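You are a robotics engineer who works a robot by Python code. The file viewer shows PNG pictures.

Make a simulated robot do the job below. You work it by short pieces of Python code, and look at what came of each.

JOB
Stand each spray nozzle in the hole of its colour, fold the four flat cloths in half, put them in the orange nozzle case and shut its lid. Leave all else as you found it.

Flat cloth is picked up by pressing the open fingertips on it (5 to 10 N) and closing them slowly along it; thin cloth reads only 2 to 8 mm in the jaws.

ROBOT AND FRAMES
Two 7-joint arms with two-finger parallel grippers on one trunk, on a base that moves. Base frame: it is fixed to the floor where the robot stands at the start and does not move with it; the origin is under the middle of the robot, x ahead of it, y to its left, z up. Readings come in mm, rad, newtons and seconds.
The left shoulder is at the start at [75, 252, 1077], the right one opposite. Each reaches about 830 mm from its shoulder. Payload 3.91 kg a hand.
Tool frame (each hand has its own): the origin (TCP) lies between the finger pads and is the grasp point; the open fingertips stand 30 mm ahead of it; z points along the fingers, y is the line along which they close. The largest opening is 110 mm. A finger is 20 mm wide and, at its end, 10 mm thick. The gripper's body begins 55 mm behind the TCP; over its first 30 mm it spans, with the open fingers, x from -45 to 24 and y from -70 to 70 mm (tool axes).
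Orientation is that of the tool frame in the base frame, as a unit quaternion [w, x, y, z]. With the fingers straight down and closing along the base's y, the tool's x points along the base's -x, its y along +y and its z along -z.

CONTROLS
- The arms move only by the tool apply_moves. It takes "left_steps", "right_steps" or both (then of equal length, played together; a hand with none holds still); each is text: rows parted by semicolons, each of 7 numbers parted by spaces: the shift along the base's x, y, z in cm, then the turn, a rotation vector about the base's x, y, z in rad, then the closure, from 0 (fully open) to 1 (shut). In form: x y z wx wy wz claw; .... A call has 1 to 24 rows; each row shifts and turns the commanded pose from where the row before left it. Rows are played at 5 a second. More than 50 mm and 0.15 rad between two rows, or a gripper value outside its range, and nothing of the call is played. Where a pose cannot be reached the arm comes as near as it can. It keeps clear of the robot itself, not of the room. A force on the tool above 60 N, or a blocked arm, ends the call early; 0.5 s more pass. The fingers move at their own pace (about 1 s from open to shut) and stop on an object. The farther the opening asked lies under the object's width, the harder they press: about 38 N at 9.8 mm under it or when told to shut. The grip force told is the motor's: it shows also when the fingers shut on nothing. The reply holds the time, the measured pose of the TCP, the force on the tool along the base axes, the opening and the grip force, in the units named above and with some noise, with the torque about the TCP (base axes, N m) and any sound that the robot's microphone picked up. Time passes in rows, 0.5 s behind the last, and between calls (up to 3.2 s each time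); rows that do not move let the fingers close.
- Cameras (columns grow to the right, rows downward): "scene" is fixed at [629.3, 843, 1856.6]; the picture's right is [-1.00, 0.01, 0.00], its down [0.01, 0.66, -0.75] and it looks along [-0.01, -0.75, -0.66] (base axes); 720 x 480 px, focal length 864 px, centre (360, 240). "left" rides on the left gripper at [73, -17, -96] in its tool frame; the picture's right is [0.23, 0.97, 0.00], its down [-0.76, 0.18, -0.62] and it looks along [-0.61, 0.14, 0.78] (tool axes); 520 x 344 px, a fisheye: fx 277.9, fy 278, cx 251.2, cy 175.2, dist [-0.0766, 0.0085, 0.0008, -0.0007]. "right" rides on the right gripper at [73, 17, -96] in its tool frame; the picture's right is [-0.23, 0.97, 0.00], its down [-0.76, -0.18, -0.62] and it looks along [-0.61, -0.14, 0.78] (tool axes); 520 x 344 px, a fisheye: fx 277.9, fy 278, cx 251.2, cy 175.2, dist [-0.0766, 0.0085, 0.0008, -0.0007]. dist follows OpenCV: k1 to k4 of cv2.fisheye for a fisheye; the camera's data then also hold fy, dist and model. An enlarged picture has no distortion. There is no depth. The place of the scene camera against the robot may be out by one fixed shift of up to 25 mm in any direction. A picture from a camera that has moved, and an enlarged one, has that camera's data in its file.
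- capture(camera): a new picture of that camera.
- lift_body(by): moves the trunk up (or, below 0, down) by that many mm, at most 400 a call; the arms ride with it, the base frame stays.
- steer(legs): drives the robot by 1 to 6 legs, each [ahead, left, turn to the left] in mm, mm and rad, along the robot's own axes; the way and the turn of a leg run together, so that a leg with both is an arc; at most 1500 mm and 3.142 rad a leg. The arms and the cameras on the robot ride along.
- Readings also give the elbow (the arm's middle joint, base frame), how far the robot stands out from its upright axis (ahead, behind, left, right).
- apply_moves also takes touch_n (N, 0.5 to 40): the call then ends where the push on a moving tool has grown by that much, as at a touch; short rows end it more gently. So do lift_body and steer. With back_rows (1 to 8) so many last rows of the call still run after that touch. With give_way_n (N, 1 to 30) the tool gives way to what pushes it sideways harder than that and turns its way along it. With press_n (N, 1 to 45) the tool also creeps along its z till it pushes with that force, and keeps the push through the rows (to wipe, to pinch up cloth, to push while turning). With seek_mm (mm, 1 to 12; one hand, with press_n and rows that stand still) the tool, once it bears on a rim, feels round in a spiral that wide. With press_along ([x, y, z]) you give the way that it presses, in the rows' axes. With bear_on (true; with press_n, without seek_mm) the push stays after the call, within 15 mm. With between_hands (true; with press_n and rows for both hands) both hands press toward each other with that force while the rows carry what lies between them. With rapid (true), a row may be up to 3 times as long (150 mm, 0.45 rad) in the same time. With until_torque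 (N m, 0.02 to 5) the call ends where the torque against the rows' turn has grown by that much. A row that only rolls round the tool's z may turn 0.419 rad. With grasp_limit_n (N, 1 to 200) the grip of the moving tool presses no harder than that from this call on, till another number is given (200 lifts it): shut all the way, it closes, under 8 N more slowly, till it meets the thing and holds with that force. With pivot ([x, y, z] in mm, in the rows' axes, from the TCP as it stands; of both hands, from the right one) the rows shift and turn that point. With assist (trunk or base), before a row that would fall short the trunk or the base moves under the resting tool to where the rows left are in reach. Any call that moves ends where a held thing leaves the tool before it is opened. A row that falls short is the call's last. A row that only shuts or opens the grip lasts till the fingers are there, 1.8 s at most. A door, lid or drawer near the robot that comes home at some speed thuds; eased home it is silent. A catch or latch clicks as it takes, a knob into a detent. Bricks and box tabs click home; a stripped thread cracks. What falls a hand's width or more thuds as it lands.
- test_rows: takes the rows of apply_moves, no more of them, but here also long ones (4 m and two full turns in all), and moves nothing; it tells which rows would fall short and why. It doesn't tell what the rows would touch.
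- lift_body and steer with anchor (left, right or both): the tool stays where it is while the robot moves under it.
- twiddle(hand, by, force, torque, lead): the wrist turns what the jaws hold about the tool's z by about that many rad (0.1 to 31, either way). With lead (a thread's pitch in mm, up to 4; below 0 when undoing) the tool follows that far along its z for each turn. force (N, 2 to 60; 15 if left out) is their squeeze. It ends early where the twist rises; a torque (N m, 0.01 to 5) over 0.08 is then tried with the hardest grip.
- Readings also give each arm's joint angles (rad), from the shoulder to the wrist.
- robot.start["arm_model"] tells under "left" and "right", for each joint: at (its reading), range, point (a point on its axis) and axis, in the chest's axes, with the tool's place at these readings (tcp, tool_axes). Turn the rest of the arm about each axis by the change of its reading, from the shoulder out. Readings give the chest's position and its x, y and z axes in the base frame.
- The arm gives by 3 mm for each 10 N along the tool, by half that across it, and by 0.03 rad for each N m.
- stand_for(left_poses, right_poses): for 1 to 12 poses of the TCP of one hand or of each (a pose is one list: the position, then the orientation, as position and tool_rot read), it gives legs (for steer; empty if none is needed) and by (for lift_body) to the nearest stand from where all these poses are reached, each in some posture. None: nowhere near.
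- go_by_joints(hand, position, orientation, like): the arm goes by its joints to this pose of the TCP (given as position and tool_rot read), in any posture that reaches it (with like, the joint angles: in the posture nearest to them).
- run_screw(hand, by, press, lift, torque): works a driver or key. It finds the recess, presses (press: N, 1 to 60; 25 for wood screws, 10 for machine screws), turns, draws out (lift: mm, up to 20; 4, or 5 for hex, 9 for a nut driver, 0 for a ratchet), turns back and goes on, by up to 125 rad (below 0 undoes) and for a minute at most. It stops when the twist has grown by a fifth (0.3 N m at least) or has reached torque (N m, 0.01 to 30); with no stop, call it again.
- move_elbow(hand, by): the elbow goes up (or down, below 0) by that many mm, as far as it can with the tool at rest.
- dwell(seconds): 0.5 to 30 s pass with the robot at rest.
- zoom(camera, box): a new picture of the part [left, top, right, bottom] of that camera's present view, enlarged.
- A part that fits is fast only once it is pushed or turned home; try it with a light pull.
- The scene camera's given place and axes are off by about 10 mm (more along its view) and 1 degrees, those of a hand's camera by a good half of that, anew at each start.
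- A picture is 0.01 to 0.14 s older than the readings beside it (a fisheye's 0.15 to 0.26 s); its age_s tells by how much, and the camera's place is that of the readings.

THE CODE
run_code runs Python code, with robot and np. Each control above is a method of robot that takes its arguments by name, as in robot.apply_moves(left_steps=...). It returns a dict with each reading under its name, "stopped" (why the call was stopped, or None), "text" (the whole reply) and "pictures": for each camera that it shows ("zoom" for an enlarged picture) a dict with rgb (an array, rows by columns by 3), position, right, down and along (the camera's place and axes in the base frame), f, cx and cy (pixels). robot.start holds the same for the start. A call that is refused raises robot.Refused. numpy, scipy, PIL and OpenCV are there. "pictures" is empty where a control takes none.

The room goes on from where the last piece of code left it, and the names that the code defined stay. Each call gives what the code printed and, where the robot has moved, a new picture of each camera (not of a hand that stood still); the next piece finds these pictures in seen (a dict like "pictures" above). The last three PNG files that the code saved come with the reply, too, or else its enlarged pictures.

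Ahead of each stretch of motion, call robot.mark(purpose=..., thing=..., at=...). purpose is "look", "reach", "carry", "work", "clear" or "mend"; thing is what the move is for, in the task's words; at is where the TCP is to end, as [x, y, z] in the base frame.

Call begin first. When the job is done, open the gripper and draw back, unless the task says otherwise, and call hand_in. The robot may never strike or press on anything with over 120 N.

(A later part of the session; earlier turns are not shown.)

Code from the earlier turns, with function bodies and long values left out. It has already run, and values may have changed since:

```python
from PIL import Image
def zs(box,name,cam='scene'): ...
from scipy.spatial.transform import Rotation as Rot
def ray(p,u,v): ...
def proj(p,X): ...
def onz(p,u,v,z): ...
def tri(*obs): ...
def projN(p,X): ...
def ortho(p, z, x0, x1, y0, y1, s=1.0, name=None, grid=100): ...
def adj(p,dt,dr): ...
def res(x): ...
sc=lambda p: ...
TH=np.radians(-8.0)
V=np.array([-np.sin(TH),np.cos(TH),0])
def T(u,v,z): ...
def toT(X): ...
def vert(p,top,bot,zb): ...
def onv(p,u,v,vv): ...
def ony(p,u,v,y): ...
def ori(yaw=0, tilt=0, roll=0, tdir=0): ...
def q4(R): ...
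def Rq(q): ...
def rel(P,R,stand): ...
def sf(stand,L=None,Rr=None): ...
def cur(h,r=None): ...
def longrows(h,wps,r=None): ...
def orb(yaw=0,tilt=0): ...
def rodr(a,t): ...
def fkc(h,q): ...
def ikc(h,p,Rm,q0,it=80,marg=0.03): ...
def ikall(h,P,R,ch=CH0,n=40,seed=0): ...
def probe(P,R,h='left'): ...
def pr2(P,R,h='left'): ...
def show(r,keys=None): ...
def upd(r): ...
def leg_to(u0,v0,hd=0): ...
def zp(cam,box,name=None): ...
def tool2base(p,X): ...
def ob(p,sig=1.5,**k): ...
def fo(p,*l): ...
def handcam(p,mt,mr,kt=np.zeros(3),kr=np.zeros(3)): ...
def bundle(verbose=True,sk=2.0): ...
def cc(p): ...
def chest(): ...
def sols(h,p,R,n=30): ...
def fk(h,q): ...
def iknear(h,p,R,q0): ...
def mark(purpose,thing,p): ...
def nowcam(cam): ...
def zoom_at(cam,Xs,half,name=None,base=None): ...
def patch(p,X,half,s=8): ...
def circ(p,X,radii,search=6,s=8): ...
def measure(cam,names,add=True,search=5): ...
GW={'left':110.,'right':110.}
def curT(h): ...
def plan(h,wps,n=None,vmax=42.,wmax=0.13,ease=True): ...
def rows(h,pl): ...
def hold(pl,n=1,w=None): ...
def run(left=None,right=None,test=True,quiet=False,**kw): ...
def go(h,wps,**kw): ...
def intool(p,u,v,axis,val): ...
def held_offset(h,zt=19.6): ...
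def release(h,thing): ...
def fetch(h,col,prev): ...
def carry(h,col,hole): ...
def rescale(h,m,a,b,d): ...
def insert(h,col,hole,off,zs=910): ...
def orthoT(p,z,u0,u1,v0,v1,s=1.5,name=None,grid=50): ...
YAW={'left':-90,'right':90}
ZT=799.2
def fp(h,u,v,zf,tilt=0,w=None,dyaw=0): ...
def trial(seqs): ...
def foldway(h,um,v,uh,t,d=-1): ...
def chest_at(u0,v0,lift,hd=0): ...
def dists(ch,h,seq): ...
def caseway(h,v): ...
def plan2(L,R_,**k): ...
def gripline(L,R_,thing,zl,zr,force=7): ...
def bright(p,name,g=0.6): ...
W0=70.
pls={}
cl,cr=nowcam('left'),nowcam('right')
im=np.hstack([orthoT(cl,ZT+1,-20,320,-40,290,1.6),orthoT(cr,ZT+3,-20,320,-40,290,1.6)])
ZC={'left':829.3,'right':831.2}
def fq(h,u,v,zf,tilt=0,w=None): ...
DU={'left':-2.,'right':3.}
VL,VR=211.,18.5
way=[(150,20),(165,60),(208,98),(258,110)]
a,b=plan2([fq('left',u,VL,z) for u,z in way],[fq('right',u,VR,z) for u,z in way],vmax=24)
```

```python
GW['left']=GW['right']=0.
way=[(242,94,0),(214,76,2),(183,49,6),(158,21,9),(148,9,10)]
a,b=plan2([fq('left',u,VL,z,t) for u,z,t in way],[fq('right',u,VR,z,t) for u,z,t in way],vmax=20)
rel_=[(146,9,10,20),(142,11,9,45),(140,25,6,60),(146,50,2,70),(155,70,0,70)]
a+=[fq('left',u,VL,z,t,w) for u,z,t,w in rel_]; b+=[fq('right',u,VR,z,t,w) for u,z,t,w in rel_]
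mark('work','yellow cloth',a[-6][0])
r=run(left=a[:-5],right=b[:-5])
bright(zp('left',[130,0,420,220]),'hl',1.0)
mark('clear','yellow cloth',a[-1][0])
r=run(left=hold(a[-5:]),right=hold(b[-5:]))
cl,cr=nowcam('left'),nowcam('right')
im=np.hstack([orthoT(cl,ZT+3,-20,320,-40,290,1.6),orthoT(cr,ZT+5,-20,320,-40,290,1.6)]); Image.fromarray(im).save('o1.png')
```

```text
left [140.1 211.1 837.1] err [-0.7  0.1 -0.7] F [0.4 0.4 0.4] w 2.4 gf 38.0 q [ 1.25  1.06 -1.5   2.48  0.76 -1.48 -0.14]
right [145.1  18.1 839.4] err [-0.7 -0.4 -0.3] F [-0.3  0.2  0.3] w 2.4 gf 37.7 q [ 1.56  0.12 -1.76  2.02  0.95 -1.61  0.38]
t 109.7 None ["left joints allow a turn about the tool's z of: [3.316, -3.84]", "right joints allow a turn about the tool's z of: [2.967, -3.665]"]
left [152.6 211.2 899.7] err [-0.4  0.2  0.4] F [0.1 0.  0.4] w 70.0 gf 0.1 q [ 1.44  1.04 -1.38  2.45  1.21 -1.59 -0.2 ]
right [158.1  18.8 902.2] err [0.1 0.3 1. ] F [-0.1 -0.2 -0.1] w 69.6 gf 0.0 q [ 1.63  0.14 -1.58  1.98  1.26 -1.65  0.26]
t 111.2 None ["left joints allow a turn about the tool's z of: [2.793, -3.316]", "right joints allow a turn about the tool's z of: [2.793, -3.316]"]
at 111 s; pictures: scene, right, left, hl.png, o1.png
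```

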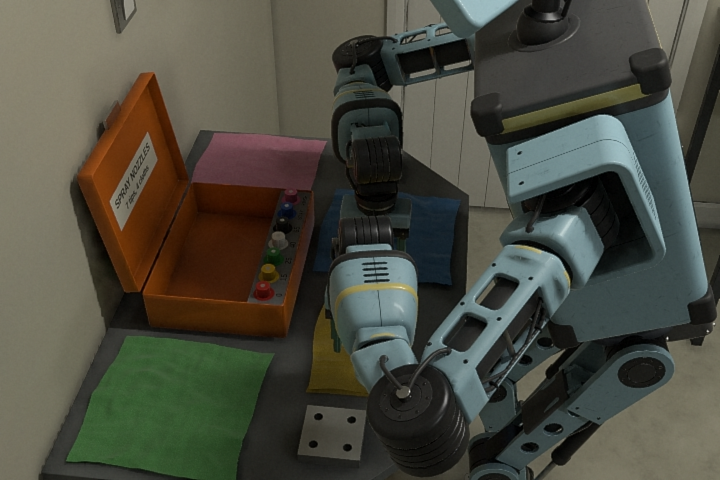

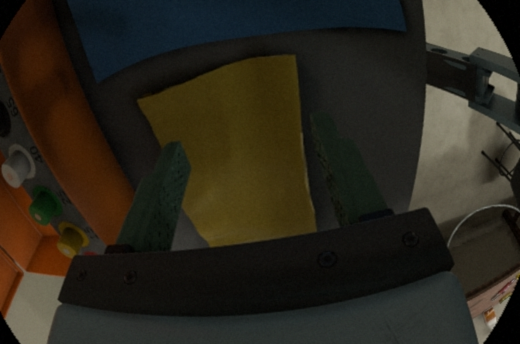

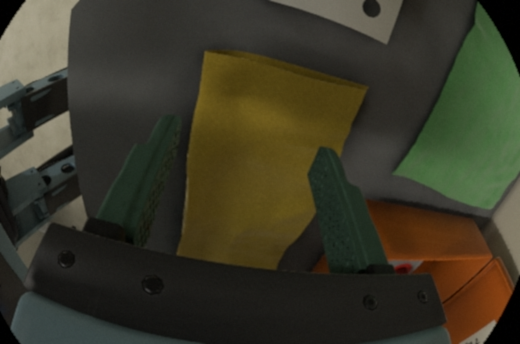

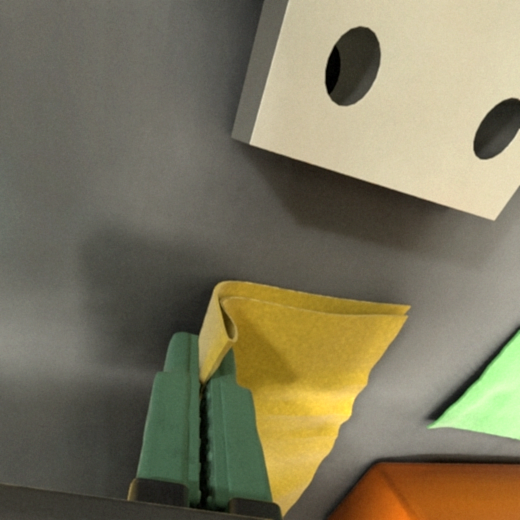

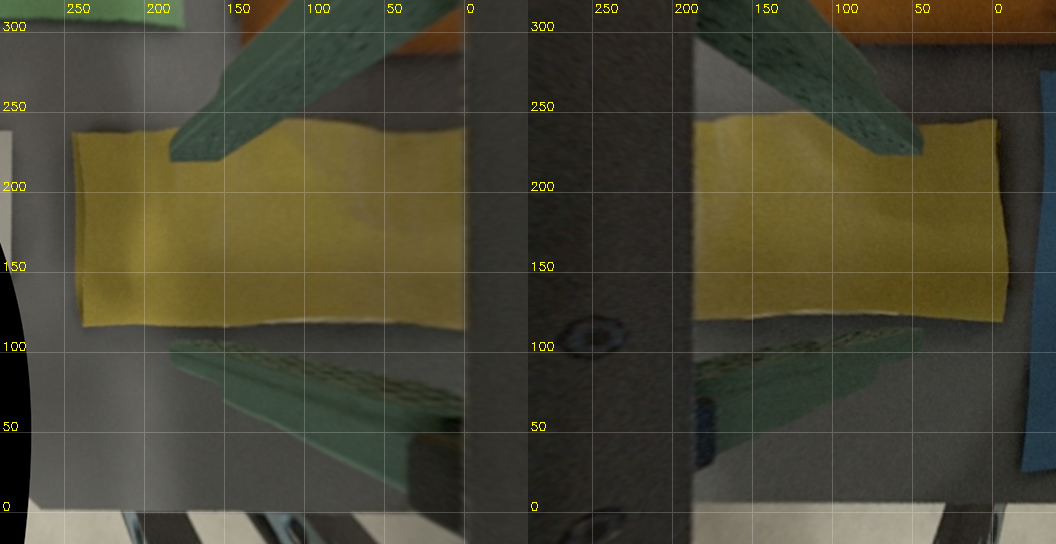

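```python
FOLD={'yellow':dict(uc=(116,121),v=(241,-7))}
L=[fq('left',150,-50,45,0,70)]; R_=[fq('right',142,-250,45,0,70)]
a,b=plan2(L,R_)
mark('reach','blue cloth',L[-1][0])
r=run(left=hold(a),right=hold(b))
def both(u0,u1,v0,v1,dz=1,s=1.6):
    global cl,cr
    cl,cr=nowcam('left'),nowcam('right')
    im=np.hstack([orthoT(cl,ZC['left']-30+dz,u0,u1,v0,v1,s),orthoT(cr,ZC['right']-30+dz+1,u0,u1,v0,v1,s)]); Image.fromarray(im).save('o1.png')
both(-20,320,-320,10)
```

```text
left [148.2 -49.2 874.3] err [0.2 0.8 0. ] F [0.3 0.2 0.1] w 70.0 gf 0.0 q [ 1.49  0.15 -1.54  1.99  1.13 -1.72  0.24]
right [ 145.2 -250.6  875.4] err [ 0.2 -0.6 -0.8] F [ 0.1 -0.3  0.5] w 69.6 gf 0.0 q [ 1.59  1.07 -1.65  2.44  1.14 -1.45 -0.16]
t 113.5 None ["left joints allow a turn about the tool's z of: [3.316, -2.967]", "right joints allow a turn about the tool's z of: [3.491, -2.967]"]
at 113 s; pictures: scene, right, left, o1.png
```

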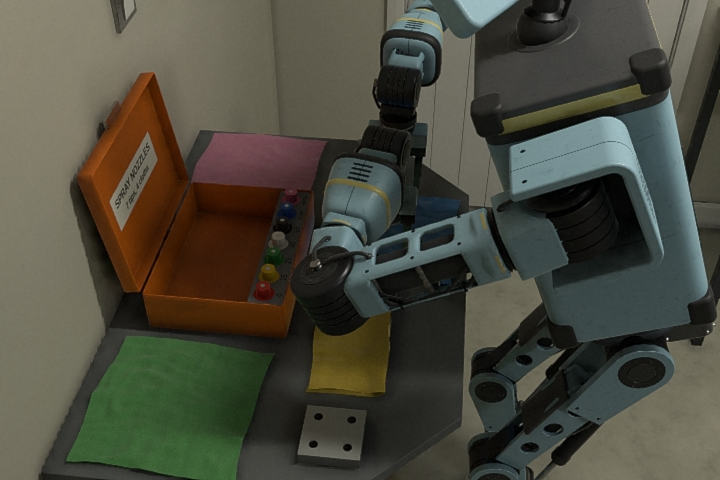

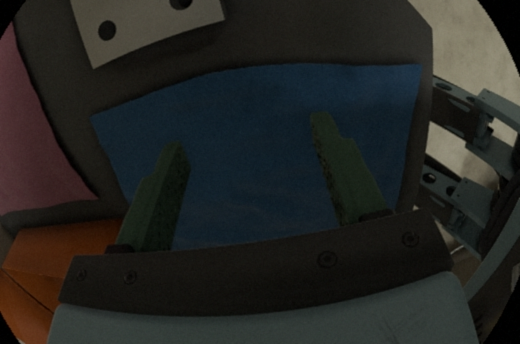

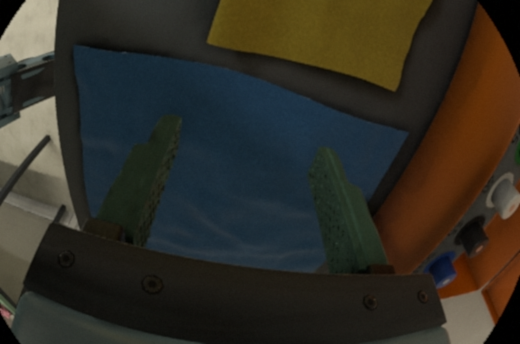

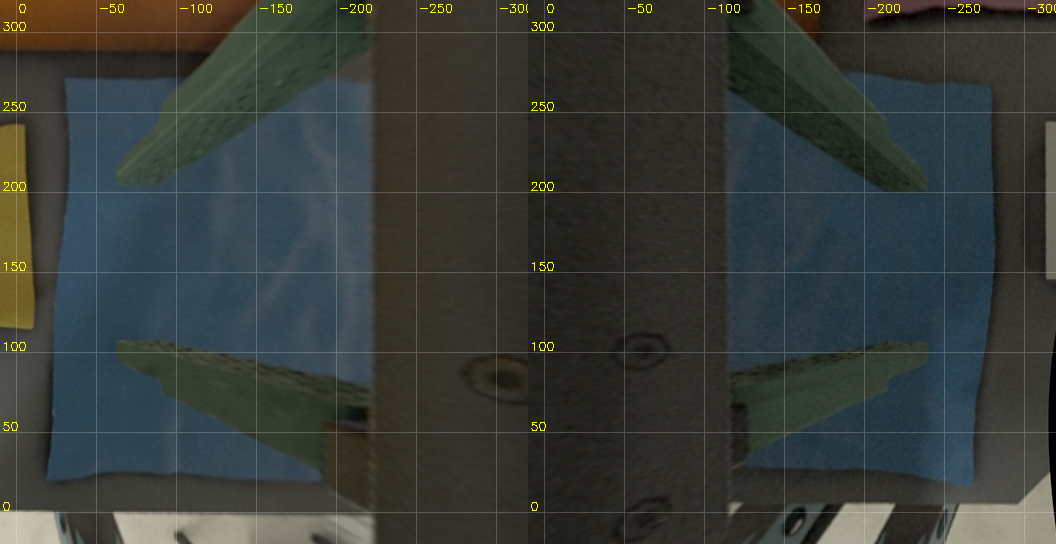

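```python
def tf(x): return Rot.from_rotvec([0,0,-TH]).apply(x)
def press(L,R_,thing,w0=70.,dz=2.5,force=9,Rs=None):
    Rs=Rs or {h:ori(YAW[h]) for h in YAW}
    mark('reach',thing,(L[0],L[1],ZC['left']))
    a,b=plan2([(np.array([L[0],L[1],ZC['left']+dz]),Rs['left'],w0)],[(np.array([R_[0],R_[1],ZC['right']+dz]),Rs['right'],w0)],vmax=16)
    r0=run(left=a,right=b,quiet=True); M0={h:tf(r0[h+'_moment']) for h in YAW}
    r=run(**{h:[(curT(h)[0],curT(h)[1],w0)]*4 for h in YAW},press_n=force,bear_on=True,quiet=True)
    out={}
    for h in YAW:
        M=tf(r[h+'_moment'])-M0[h]; F=tf(r[h+'_force']); out[h]=M
        print(h,curT(h)[0].round(1),'F',F.round(1),'M',M.round(2),r['stopped'])
    return out
def pinch(thing,Ms,w0=70.,force=9,n=12):
    mark('work',thing,curT('left')[0]); pls={}
    for h in YAW:
        p,R=curT(h); R=Rot.from_rotvec(V*float(np.clip(Ms[h][1]*0.02,-0.008,0.008)))*R
        pls[h]=[(p,R,w) for w in np.linspace(w0,0,n+1)[1:]]+[(p,R,0.)]
    return run(**pls,press_n=force)
Ms=press((147,-53),(143.5,-254),'blue cloth')
r=pinch('blue cloth',Ms)
both(-20,320,-320,10)
```

```text
left [147.3 -53.5 828.4] F [ 0.3  1.7 11.2] M [0.11 0.01 0.02] None
right [ 143.8 -254.3  830.7] F [-0.  -1.4  8.7] M [-0.08 -0.08  0.  ] None
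left [147.  -54.6 828.4] err [-0.3 -1.   0. ] F [ 0.6 -0.5  8.6] w 6.8 gf 4.8 q [ 1.42  0.14 -1.61  1.92  1.03 -1.64  0.18]
right [ 142.9 -252.7  830.6] err [-0.9  1.6 -0.1] F [-2.3  0.7  8.4] w 2.4 gf 35.9 q [ 1.48  1.04 -1.69  2.37  1.02 -1.39 -0.18]
t 125.4 None ["left joints allow a turn about the tool's z of: [3.316, -3.142]", "right joints allow a turn about the tool's z of: [3.316, -3.142]"]
at 125 s; pictures: scene, right, left, o1.png
```

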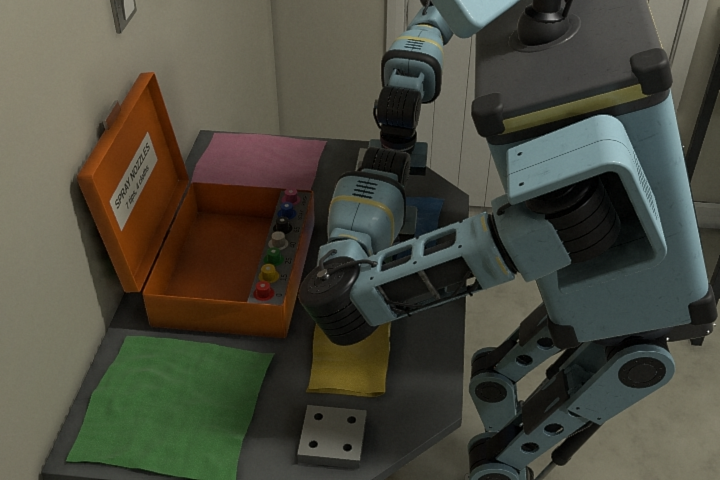

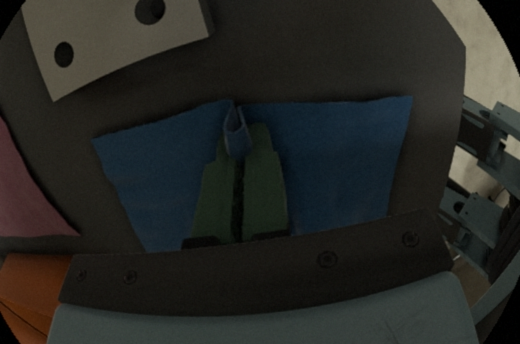

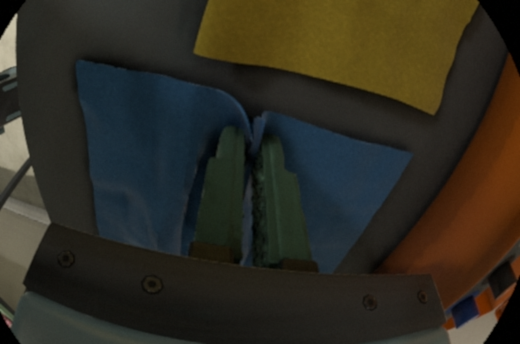

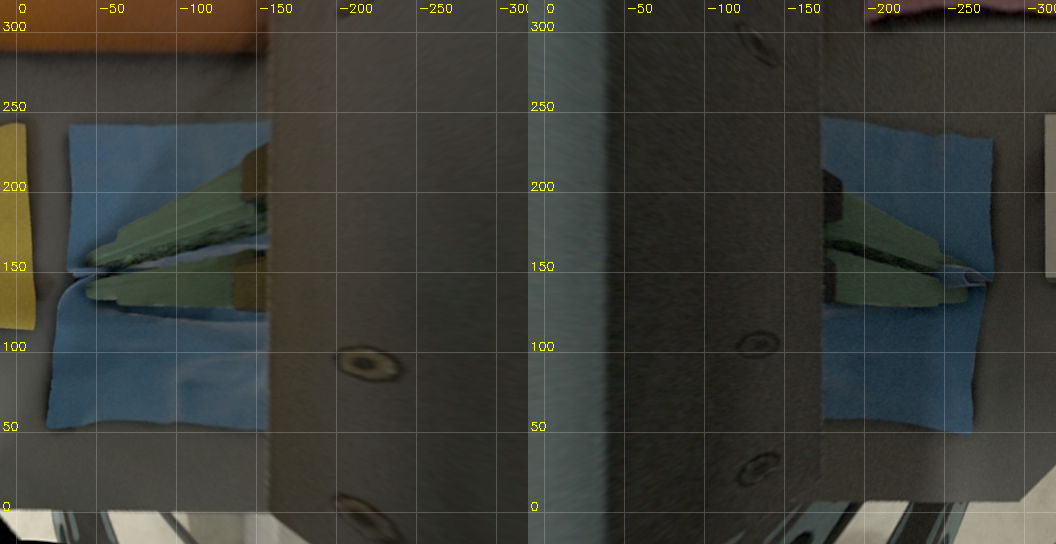

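```python
print(r['text'])
bright(zp('left',[170,60,330,270]),'hl',0.8); bright(zp('left',[215,90,295,170]),'hl2',0.8)
```

```text
time: 125.4
left_position: [542.3, -316.6, 828.4]
left_tool_rot: [0.001, 0.758, 0.653, 0.001]
left_force: [0.5, -0.6, 8.6]
left_mean force: [0.17, -0.58, 8.94]
left_moment: [-0.02, 0.05, 0.03]
left_gripper_width: 6.8
left_finger_force: 4.8
left_joint angles: [1.422, 0.141, -1.611, 1.915, 1.035, -1.641, 0.185]
left_elbow: [618.9, -18.0, 1012.1]
right_position: [510.6, -512.2, 830.6]
right_tool_rot: [-0.001, -0.657, 0.754, -0.001]
right_force: [-2.2, 1.0, 8.4]
right_mean force: [-1.47, 0.56, 9.0]
right_moment: [-0.02, 0.09, -0.03]
right_gripper_width: 2.4
right_finger_force: 35.9
right_joint angles: [1.484, 1.045, -1.693, 2.37, 1.021, -1.389, -0.182]
right_elbow: [394.1, -788.1, 1092.0]
left joints allow a turn about the tool's z of: [3.316, -3.142]
right joints allow a turn about the tool's z of: [3.316, -3.142]
trunk travel left (down, up): [-441.0, 73.0]
robot x, y, heading: [250.3, -243.5, -0.135]
stands out: [410.0, 280.0, 330.0, 590.0]
chest position: [277.8, -241.5, 1189.9]
chest axes: [[0.9193, -0.1279, -0.3723], [0.1377, 0.9905, -0.0002], [0.3688, -0.051, 0.9281]]
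at 125 s; pictures: hl.png, hl2.png
```

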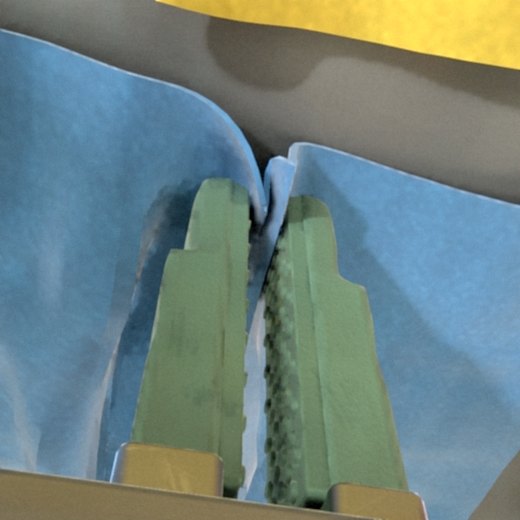

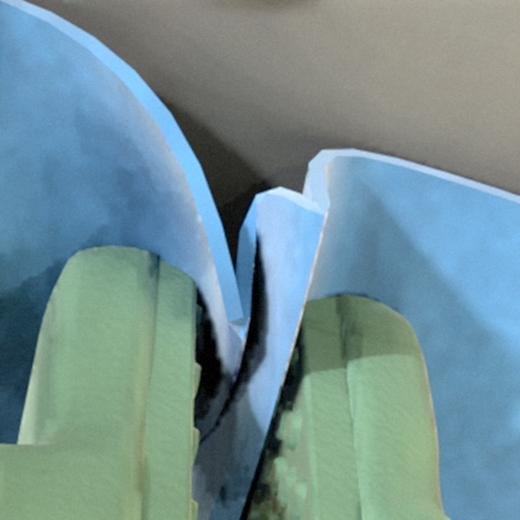

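```python
def lift_cloth(VL,VR,way,thing,purpose='work',vmax=24,pre=0):
    GW['left']=GW['right']=0.
    a,b=plan2([fq('left',w[0],VL,*w[1:]) for w in way],[fq('right',w[0],VR,*w[1:]) for w in way],vmax=vmax)
    a=[(*curT('left'),0.)]*pre+a; b=[(*curT('right'),0.)]*pre+b
    mark(purpose,thing,a[-1][0])
    return run(left=a,right=b)
VL,VR=-55.5,-252.
r=lift_cloth(VL,VR,[(147,20),(162,60),(206,100),(258,113)],'blue cloth',pre=1)
bright(zp('left',[130,0,380,200]),'hl',0.9); bright(zp('right',[130,0,380,200]),'hr',0.9)
```

```text
left [256.1 -54.7 938.7] err [ 0.1  0.8 -3.6] F [-0.3 -0.2  0.2] w 3.2 gf 38.0 q [ 1.68  0.13 -1.43  1.7   1.31 -1.7  -0.03]
right [ 261.9 -253.3  941. ] err [ 0.9 -1.3 -3.2] F [-0.1  0.3 -0.1] w 2.4 gf 34.9 q [ 1.75  0.95 -1.49  2.1   1.42 -1.56 -0.42]
t 127.9 None ["left joints allow a turn about the tool's z of: [2.967, -3.142]", "right joints allow a turn about the tool's z of: [3.491, -2.443]"]
at 128 s; pictures: scene, right, left, hl.png, hr.png
```

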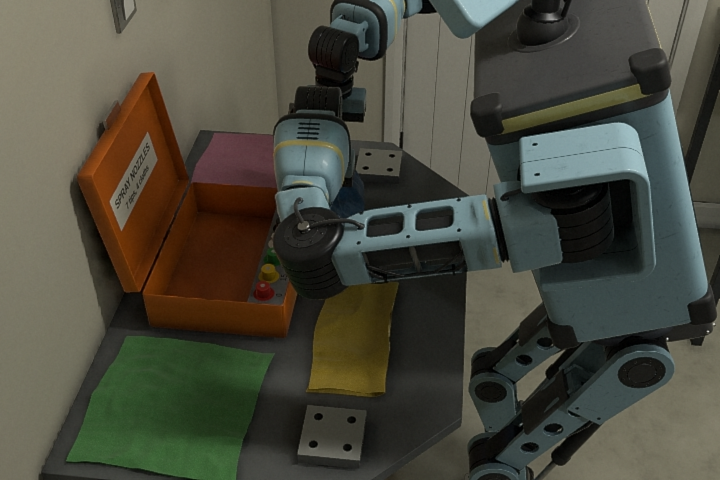

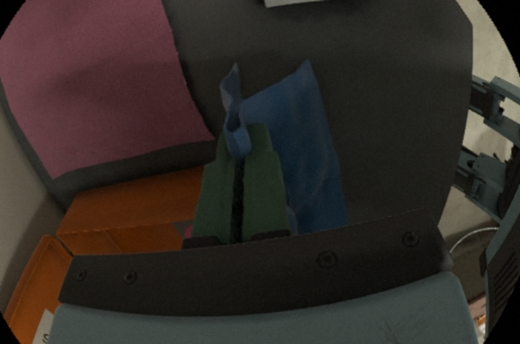

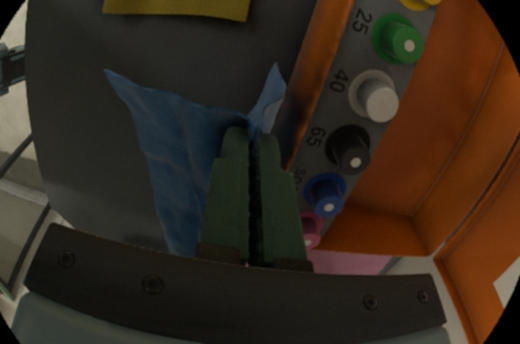

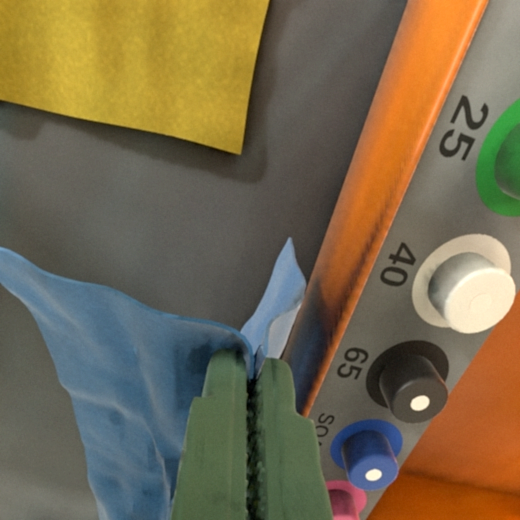

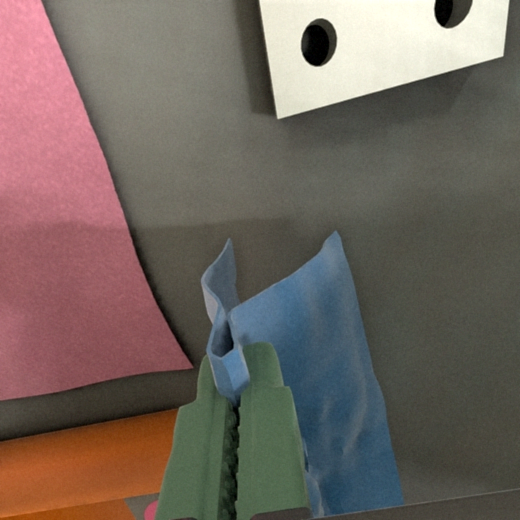

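```python
r=upd(robot.dwell(seconds=0.8)); show(r)
a=zp('left',[80,30,320,270],None); bright(a,'hl',0.8); b=zp('left',[215,90,295,170]); bright(b,'hl2',0.8); c=zp('right',[190,30,370,240]); bright(c,'hr',0.8)
```

```text
left T [255.9 -54.1 938.2] F [-0.2, -0.4, 0.4] M [-0.03, 0.0, 0.01] w 3.2 gf 38.0 q [1.677, 0.133, -1.433, 1.705, 1.312, -1.703, -0.028]
right T [ 261.9 -252.9  941.2] F [0.1, 0.3, 0.2] M [0.05, 0.01, -0.01] w 2.4 gf 34.8 q [1.752, 0.944, -1.494, 2.101, 1.421, -1.559, -0.415]
t 129.8 stopped None base [250.3, -243.5, -0.135] chest [278.8, -241.9, 1189.8]
at 130 s; pictures: scene, hl.png, hl2.png, hr.png
```

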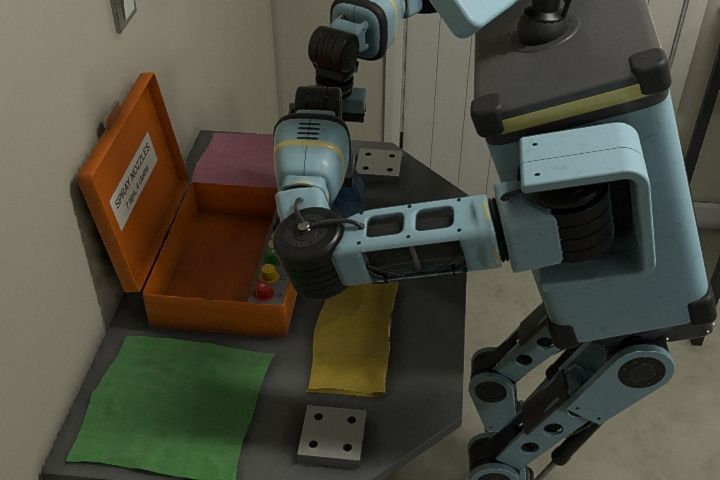

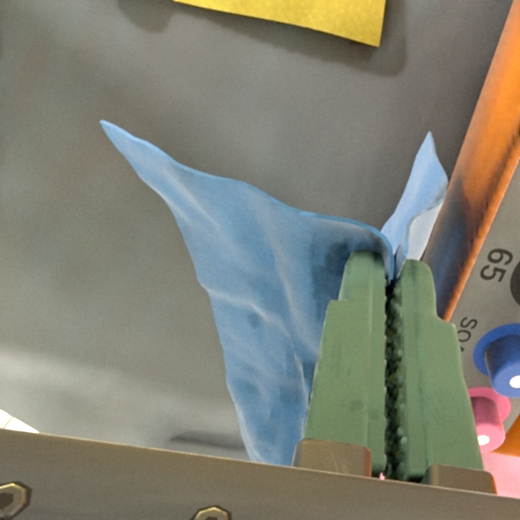

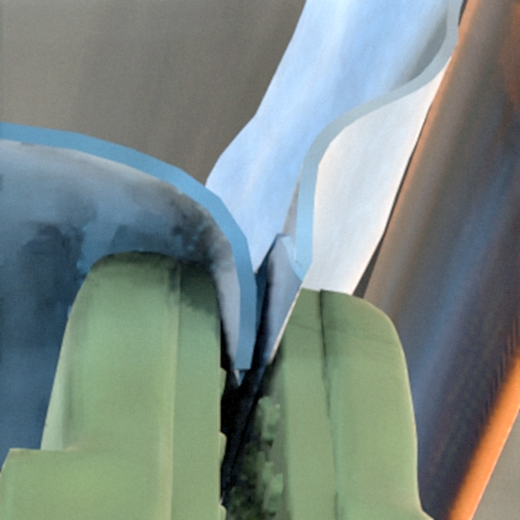

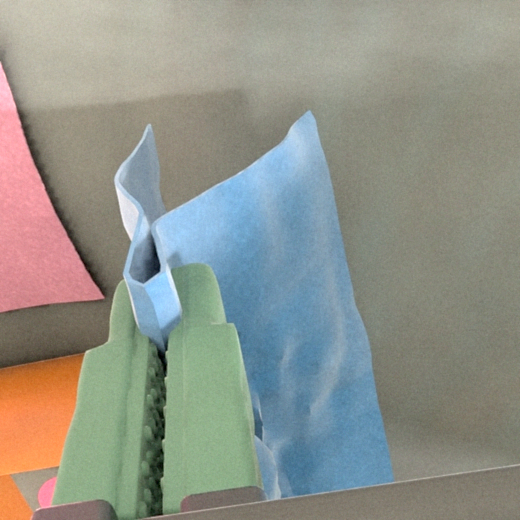

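```python
way1=[(170,115,-10),(92,110,-22)]
way2=[(108,94,-22),(136,76,-18),(166,49,-14),(189,21,-11),(199,9,-10)]
rel_=[(201,9,-10,20),(205,11,-8,45),(207,25,-4,60),(203,50,0,70),(195,70,0,70)]
print(trial({'left':[fq('left',w[0],VL,*w[1:]) for w in way1+way2+rel_],'right':[fq('right',w[0],VR,*w[1:]) for w in way1+way2+rel_]}))
r=lift_cloth(VL,VR,way1,'blue cloth',vmax=28)
bright(zp('left',[60,0,400,260]),'hl',0.9); bright(zp('right',[130,0,440,260]),'hr',0.9)
```

```text
every row is in reach
left [101.7 -55.8 937.2] err [ 0.4 -0.3  0.1] F [ 0.2  0.2 -0.1] w 3.2 gf 38.0 q [ 1.57  0.12 -1.45  1.95  1.63 -1.68  0.25]
right [ 106.4 -251.8  938.8] err [ 0.1  0.2 -0.2] F [ 0.3  0.2 -0.3] w 2.4 gf 35.4 q [ 1.68  1.06 -1.53  2.39  1.72 -1.62 -0.22]
t 131.7 None ["left joints allow a turn about the tool's z of: [3.142, -2.793]", "right joints allow a turn about the tool's z of: [3.142, -2.793]"]
at 132 s; pictures: scene, right, left, hl.png, hr.png
```

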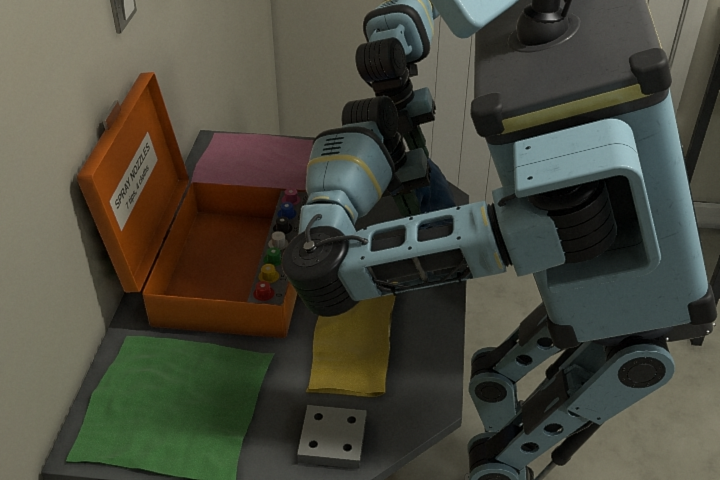

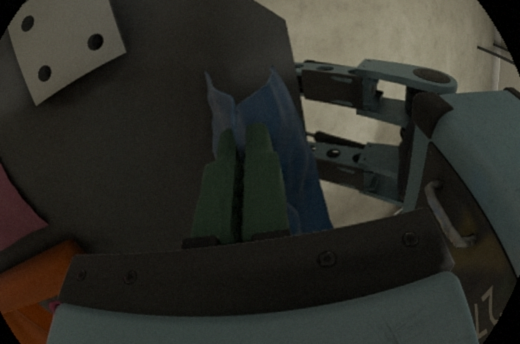

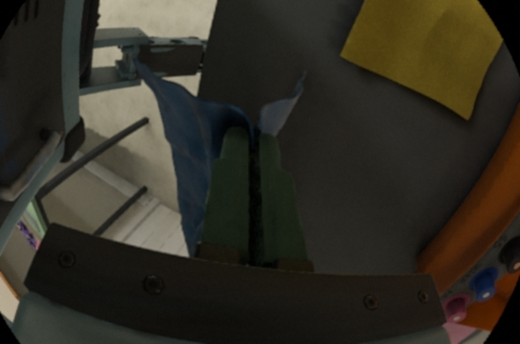

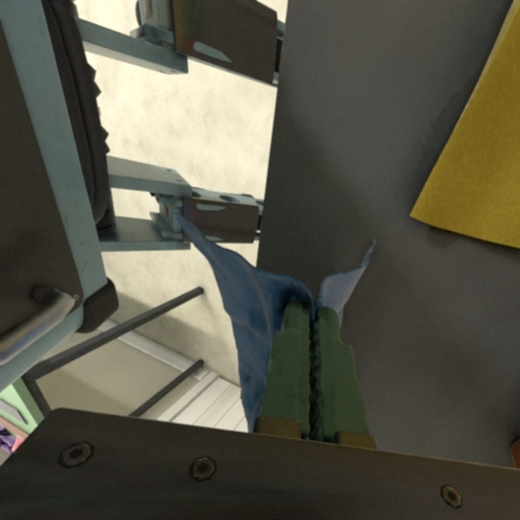

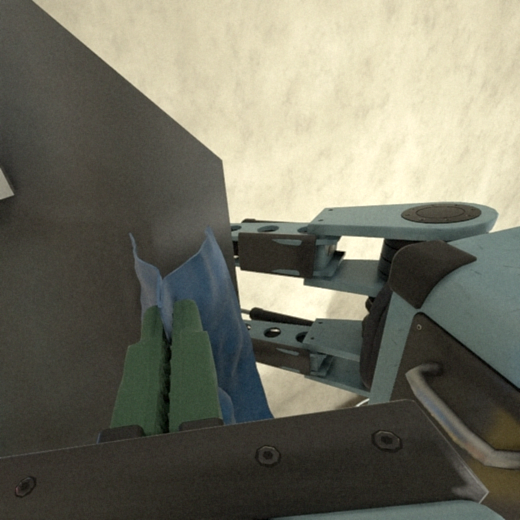

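```python
def lay(VL,VR,way,rel_,thing,purpose='work',vmax=20):
    GW['left']=GW['right']=0.
    a,b=plan2([fq('left',w[0],VL,*w[1:]) for w in way],[fq('right',w[0],VR,*w[1:]) for w in way],vmax=vmax)
    mark(purpose,thing,a[-1][0]); r=run(left=a,right=b)
    if r['stopped']: return r
    bright(zp('left',[60,0,420,260]),'hl',0.9)
    a=[fq('left',w[0],VL,*w[1:]) for w in rel_]; b=[fq('right',w[0],VR,*w[1:]) for w in rel_]
    mark('clear',thing,a[-1][0])
    return run(left=hold(a),right=hold(b))
r=lay(VL,VR,way2,rel_,'blue cloth')
both(-20,320,-320,10,3)
```

```text
left [201.9 -55.4 838.7] err [-0.3  0.1  0.9] F [-0.5  0.6  4.5] w 3.2 gf 38.0 q [ 1.52  0.13 -1.58  1.67  1.32 -1.56 -0.04]
right [ 207.5 -251.9  840.2] err [0.3 0.1 0.5] F [0.8 0.2 1.9] w 2.4 gf 35.5 q [ 1.56  0.93 -1.61  2.07  1.35 -1.44 -0.42]
t 134.5 None ["left joints allow a turn about the tool's z of: [2.967, -3.142]", "right joints allow a turn about the tool's z of: [3.491, -2.618]"]
left [193.1 -55.2 898.3] err [ 0.1  0.3 -1. ] F [ 0.3  0.1 -0.1] w 70.0 gf 0.0 q [ 1.64  0.14 -1.56  1.88  1.26 -1.63  0.16]
right [ 197.8 -252.5  900.9] err [-0.2 -0.5 -0.3] F [-0.  -0.5  0. ] w 69.6 gf 0.1 q [ 1.64  1.03 -1.54  2.3   1.3  -1.5  -0.29]
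t 136.1 None ["left joints allow a turn about the tool's z of: [3.142, -2.967]", "right joints allow a turn about the tool's z of: [3.316, -2.793]"]
at 136 s; pictures: scene, right, left, hl.png, o1.png
```

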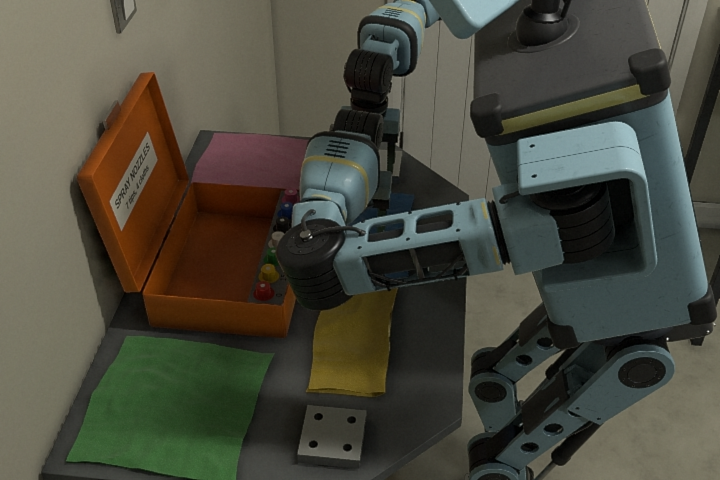

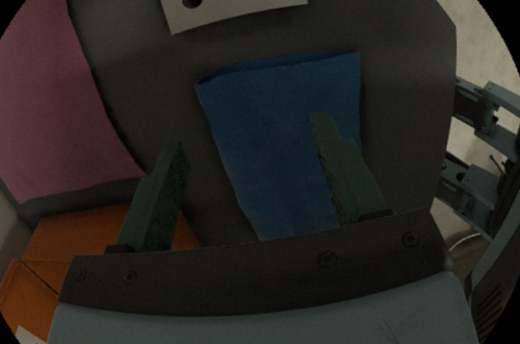

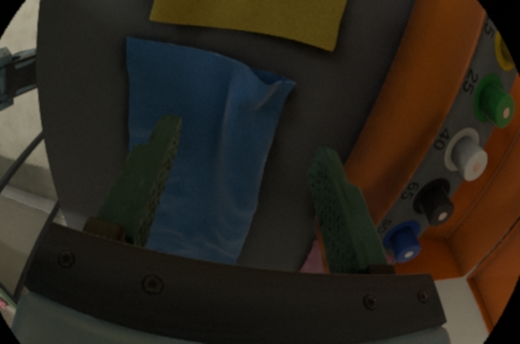

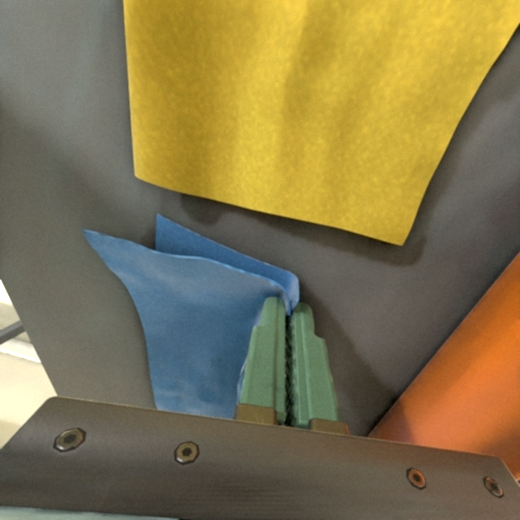

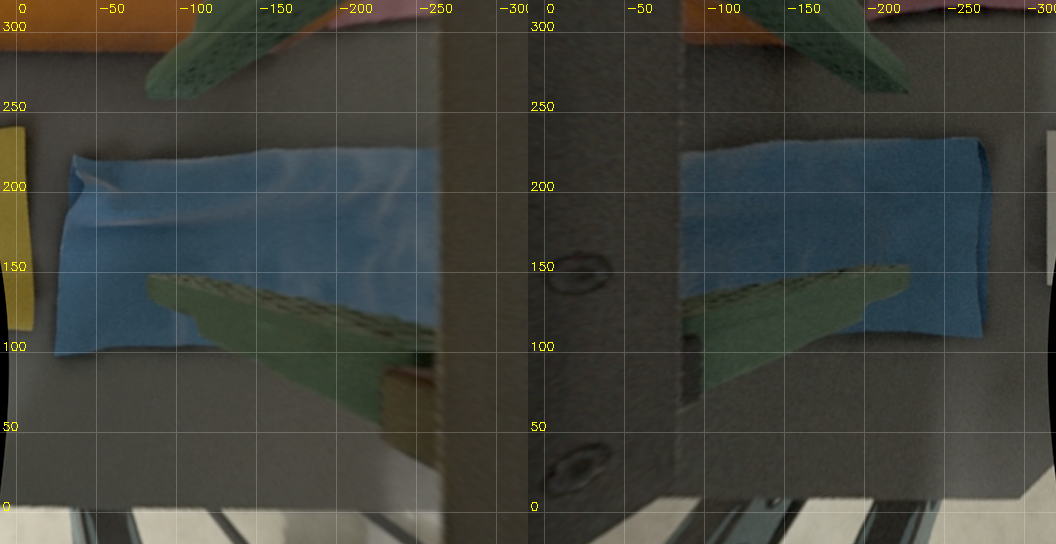

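```python
bright(zp('left',[110,20,320,150]),'hl',0.9)
FOLD['blue']=dict(uc=(220,234),v=(-33,-277))
# hands go to where the step will bring them over the pink cloth
du,dv=55.,-155.
L=[fq('left',260,-60,118),fq('left',433-du,-226-dv,122,0,70)]; R_=[fq('right',260,-256,118),fq('right',433-du,-422-dv,122,0,70)]
a,b=plan2(L,R_)
mark('reach','pink cloth',(433,-226,951))
r=run(left=a,right=b)
lg=leg_to(-95,-170); print(lg)
r=upd(robot.steer(legs=[lg])); show(r)
r=upd(robot.dwell(seconds=0.5))
both(270,610,-480,-150)
```

```text
left [375.8 -70.4 951.3] err [-0.2  0.6  0. ] F [0.5 0.3 0.1] w 70.0 gf 0.1 q [ 1.78 -0.03 -1.43  1.14  1.36 -1.63 -0.42]
right [ 380.9 -266.9  953.6] err [-0.1  0.1  0.4] F [-0.2 -0.   0.2] w 69.6 gf 0.1 q [ 1.81  0.76 -1.48  1.61  1.46 -1.57 -0.72]
t 137.8 None ["left joints allow a turn about the tool's z of: [2.443, -3.491]", "right joints allow a turn about the tool's z of: [3.665, -2.269]"]
[56.866824601005284, -147.3269524083916, -0.004626340159546355]
left T [ 431.8 -215.   951.4] F [0.0, 0.3, 0.2] M [-0.03, 0.01, 0.01] w 70.0 gf 0.2 q [1.784, -0.026, -1.433, 1.138, 1.354, -1.625, -0.422]
right T [ 436.  -411.7  953.6] F [-0.1, 0.0, 0.2] M [0.01, 0.0, 0.0] w 69.6 gf 0.0 q [1.808, 0.759, -1.478, 1.609, 1.459, -1.569, -0.723]
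t 139.8 stopped None base [282.3, -386.9, -0.138] chest [314.0, -391.5, 1189.9]
at 140 s; pictures: scene, right, left, hl.png, o1.png
```

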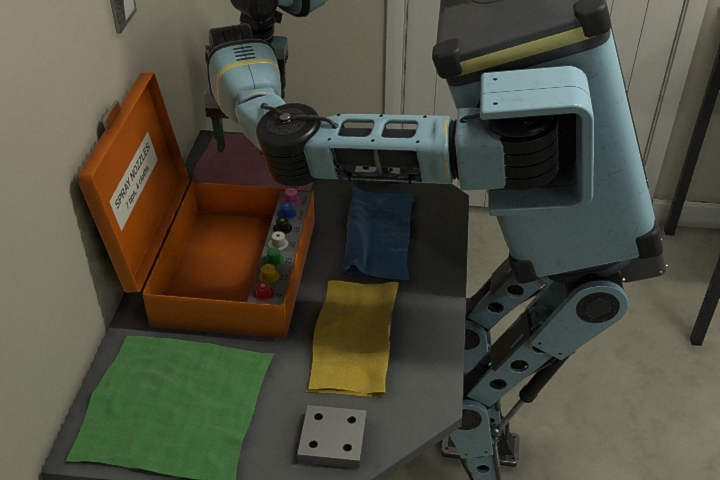

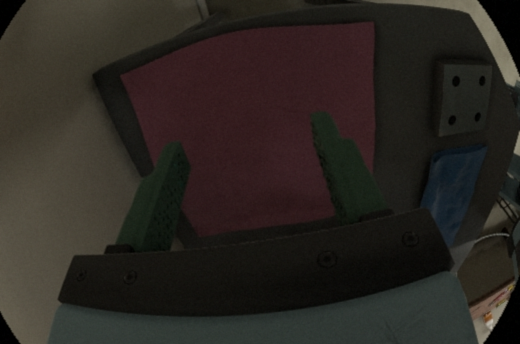

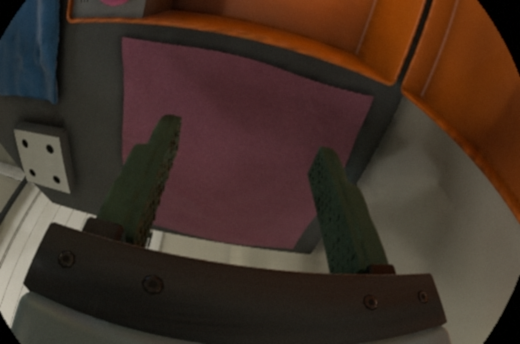

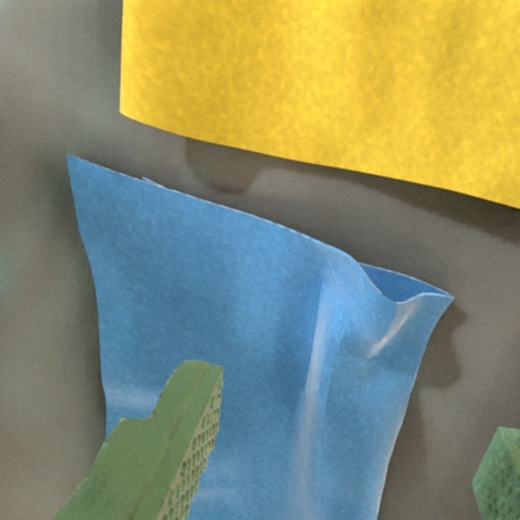

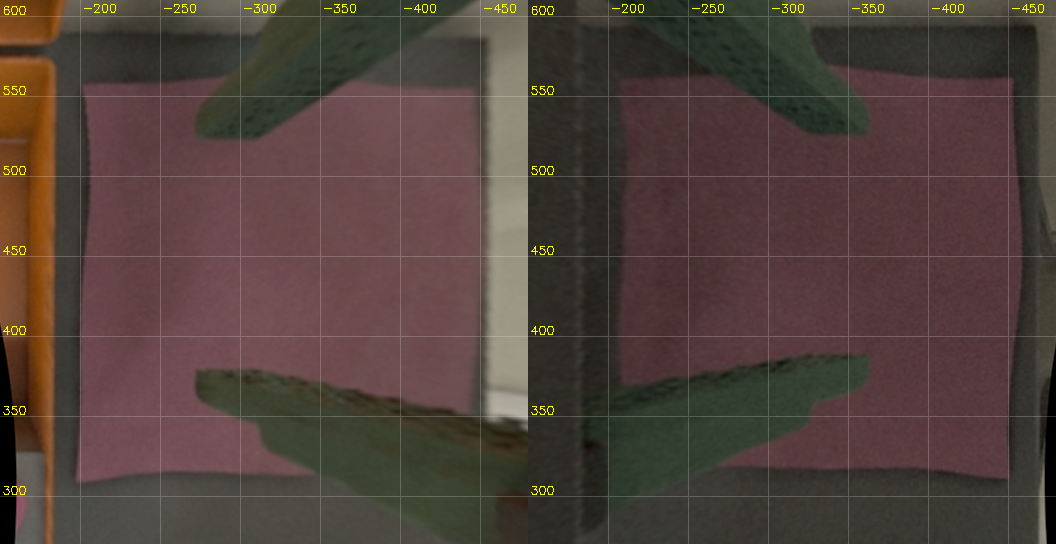

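```python
VL,VR=-230.,-426.5
up=[(437,20),(443,60),(455,98),(470,112)]
down=[(454,94,3),(426,76,7),(395,49,12),(370,22,16),(360,12,18)]
rel_=[(358,12,18,20),(354,15,16,45),(352,28,10,60),(356,55,4,70),(362,85,0,70)]
print(trial({'left':[fq('left',w[0],VL,*w[1:]) for w in [(436,0)]+up+down+rel_],'right':[fq('right',w[0],VR,*w[1:]) for w in [(436,0)]+up+down+rel_]}))
def press(L,R_,thing,w0=70.,dz=2.5,force=9,Rs=None,via=None):
    Rs=Rs or {h:ori(YAW[h]) for h in YAW}
    mark('reach',thing,(L[0],L[1],ZC['left']))
    W={h:[(np.array([P[0],P[1],ZC[h]+z]),Rs[h],w0) for z in ([40,dz] if curT(h)[0][2]>ZC[h]+60 else [dz])] for h,P in(('left',L),('right',R_))}
    if via: W={h:via[h]+W[h] for h in W}
    a,b=plan2(W['left'],W['right'],vmax=24)
    r0=run(left=a,right=b,quiet=True); M0={h:tf(r0[h+'_moment']) for h in YAW}
    assert not r0['stopped'],r0['stopped']
    r=run(**{h:[(curT(h)[0],curT(h)[1],w0)]*4 for h in YAW},press_n=force,bear_on=True,quiet=True)
    out={}
    for h in YAW:
        M=tf(r[h+'_moment'])-M0[h]; F=tf(r[h+'_force']); out[h]=M
        print(h,curT(h)[0].round(1),'F',F.round(1),'M',M.round(2),r['stopped'])
    return out
Ms=press((434.5,-229),(437.5,-428),'pink cloth',w0=66)
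r=pinch('pink cloth',Ms,w0=66)
both(270,610,-480,-150)
```

```text
every row is in reach
left [ 433.8 -229.3  827.1] F [-0.1  1.3 11.6] M [ 0.09  0.15 -0.02] None
right [ 437.9 -427.8  831.1] F [-0.3 -1.2 10.4] M [-0.1   0.09  0.01] None
left [ 436.  -229.9  828. ] err [ 2.2 -0.6  0.9] F [ 3.2 -1.1  9.7] w 3.2 gf 37.8 q [ 1.59 -0.13 -1.5   0.89  1.22 -1.43 -0.53]
right [ 437.9 -427.3  831.1] err [0.  0.5 0. ] F [-0.   1.   9.1] w 6.8 gf 4.1 q [ 1.62  0.73 -1.55  1.48  1.34 -1.35 -0.8 ]
t 152.6 None ["left joints allow a turn about the tool's z of: [2.443, -3.665]", "right joints allow a turn about the tool's z of: [3.84, -2.094]"]
at 153 s; pictures: scene, right, left, o1.png
```

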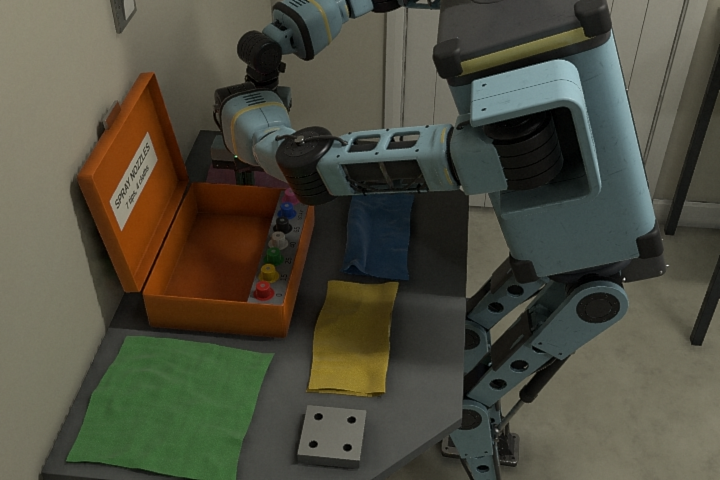

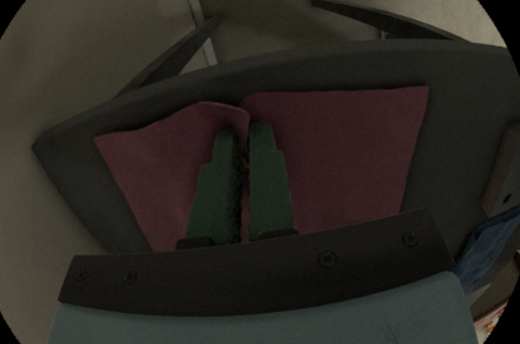

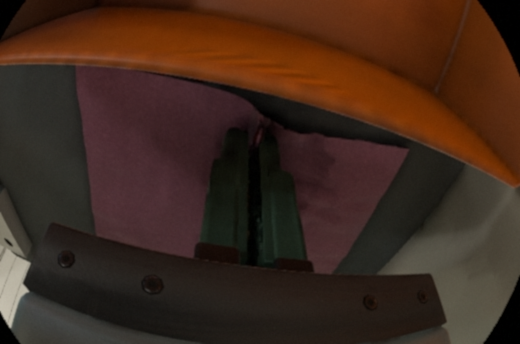

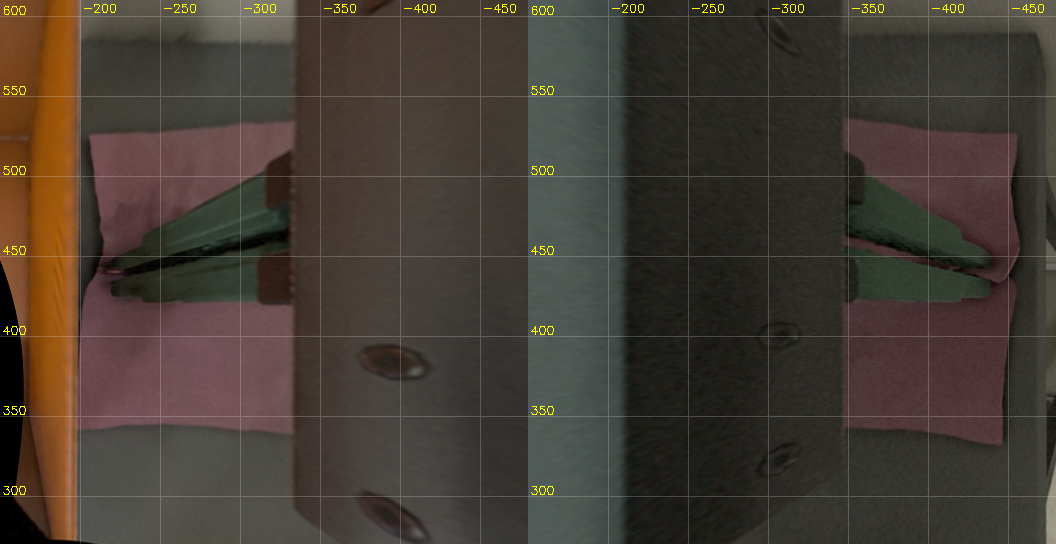

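```python
bright(zp('left',[190,70,330,210]),'hl',0.8); bright(zp('right',[170,70,310,210]),'hr',0.8); bright(zp('right',[205,90,285,170]),'hr2',0.8)
```

```text
at 153 s; pictures: hl.png, hr.png, hr2.png
```

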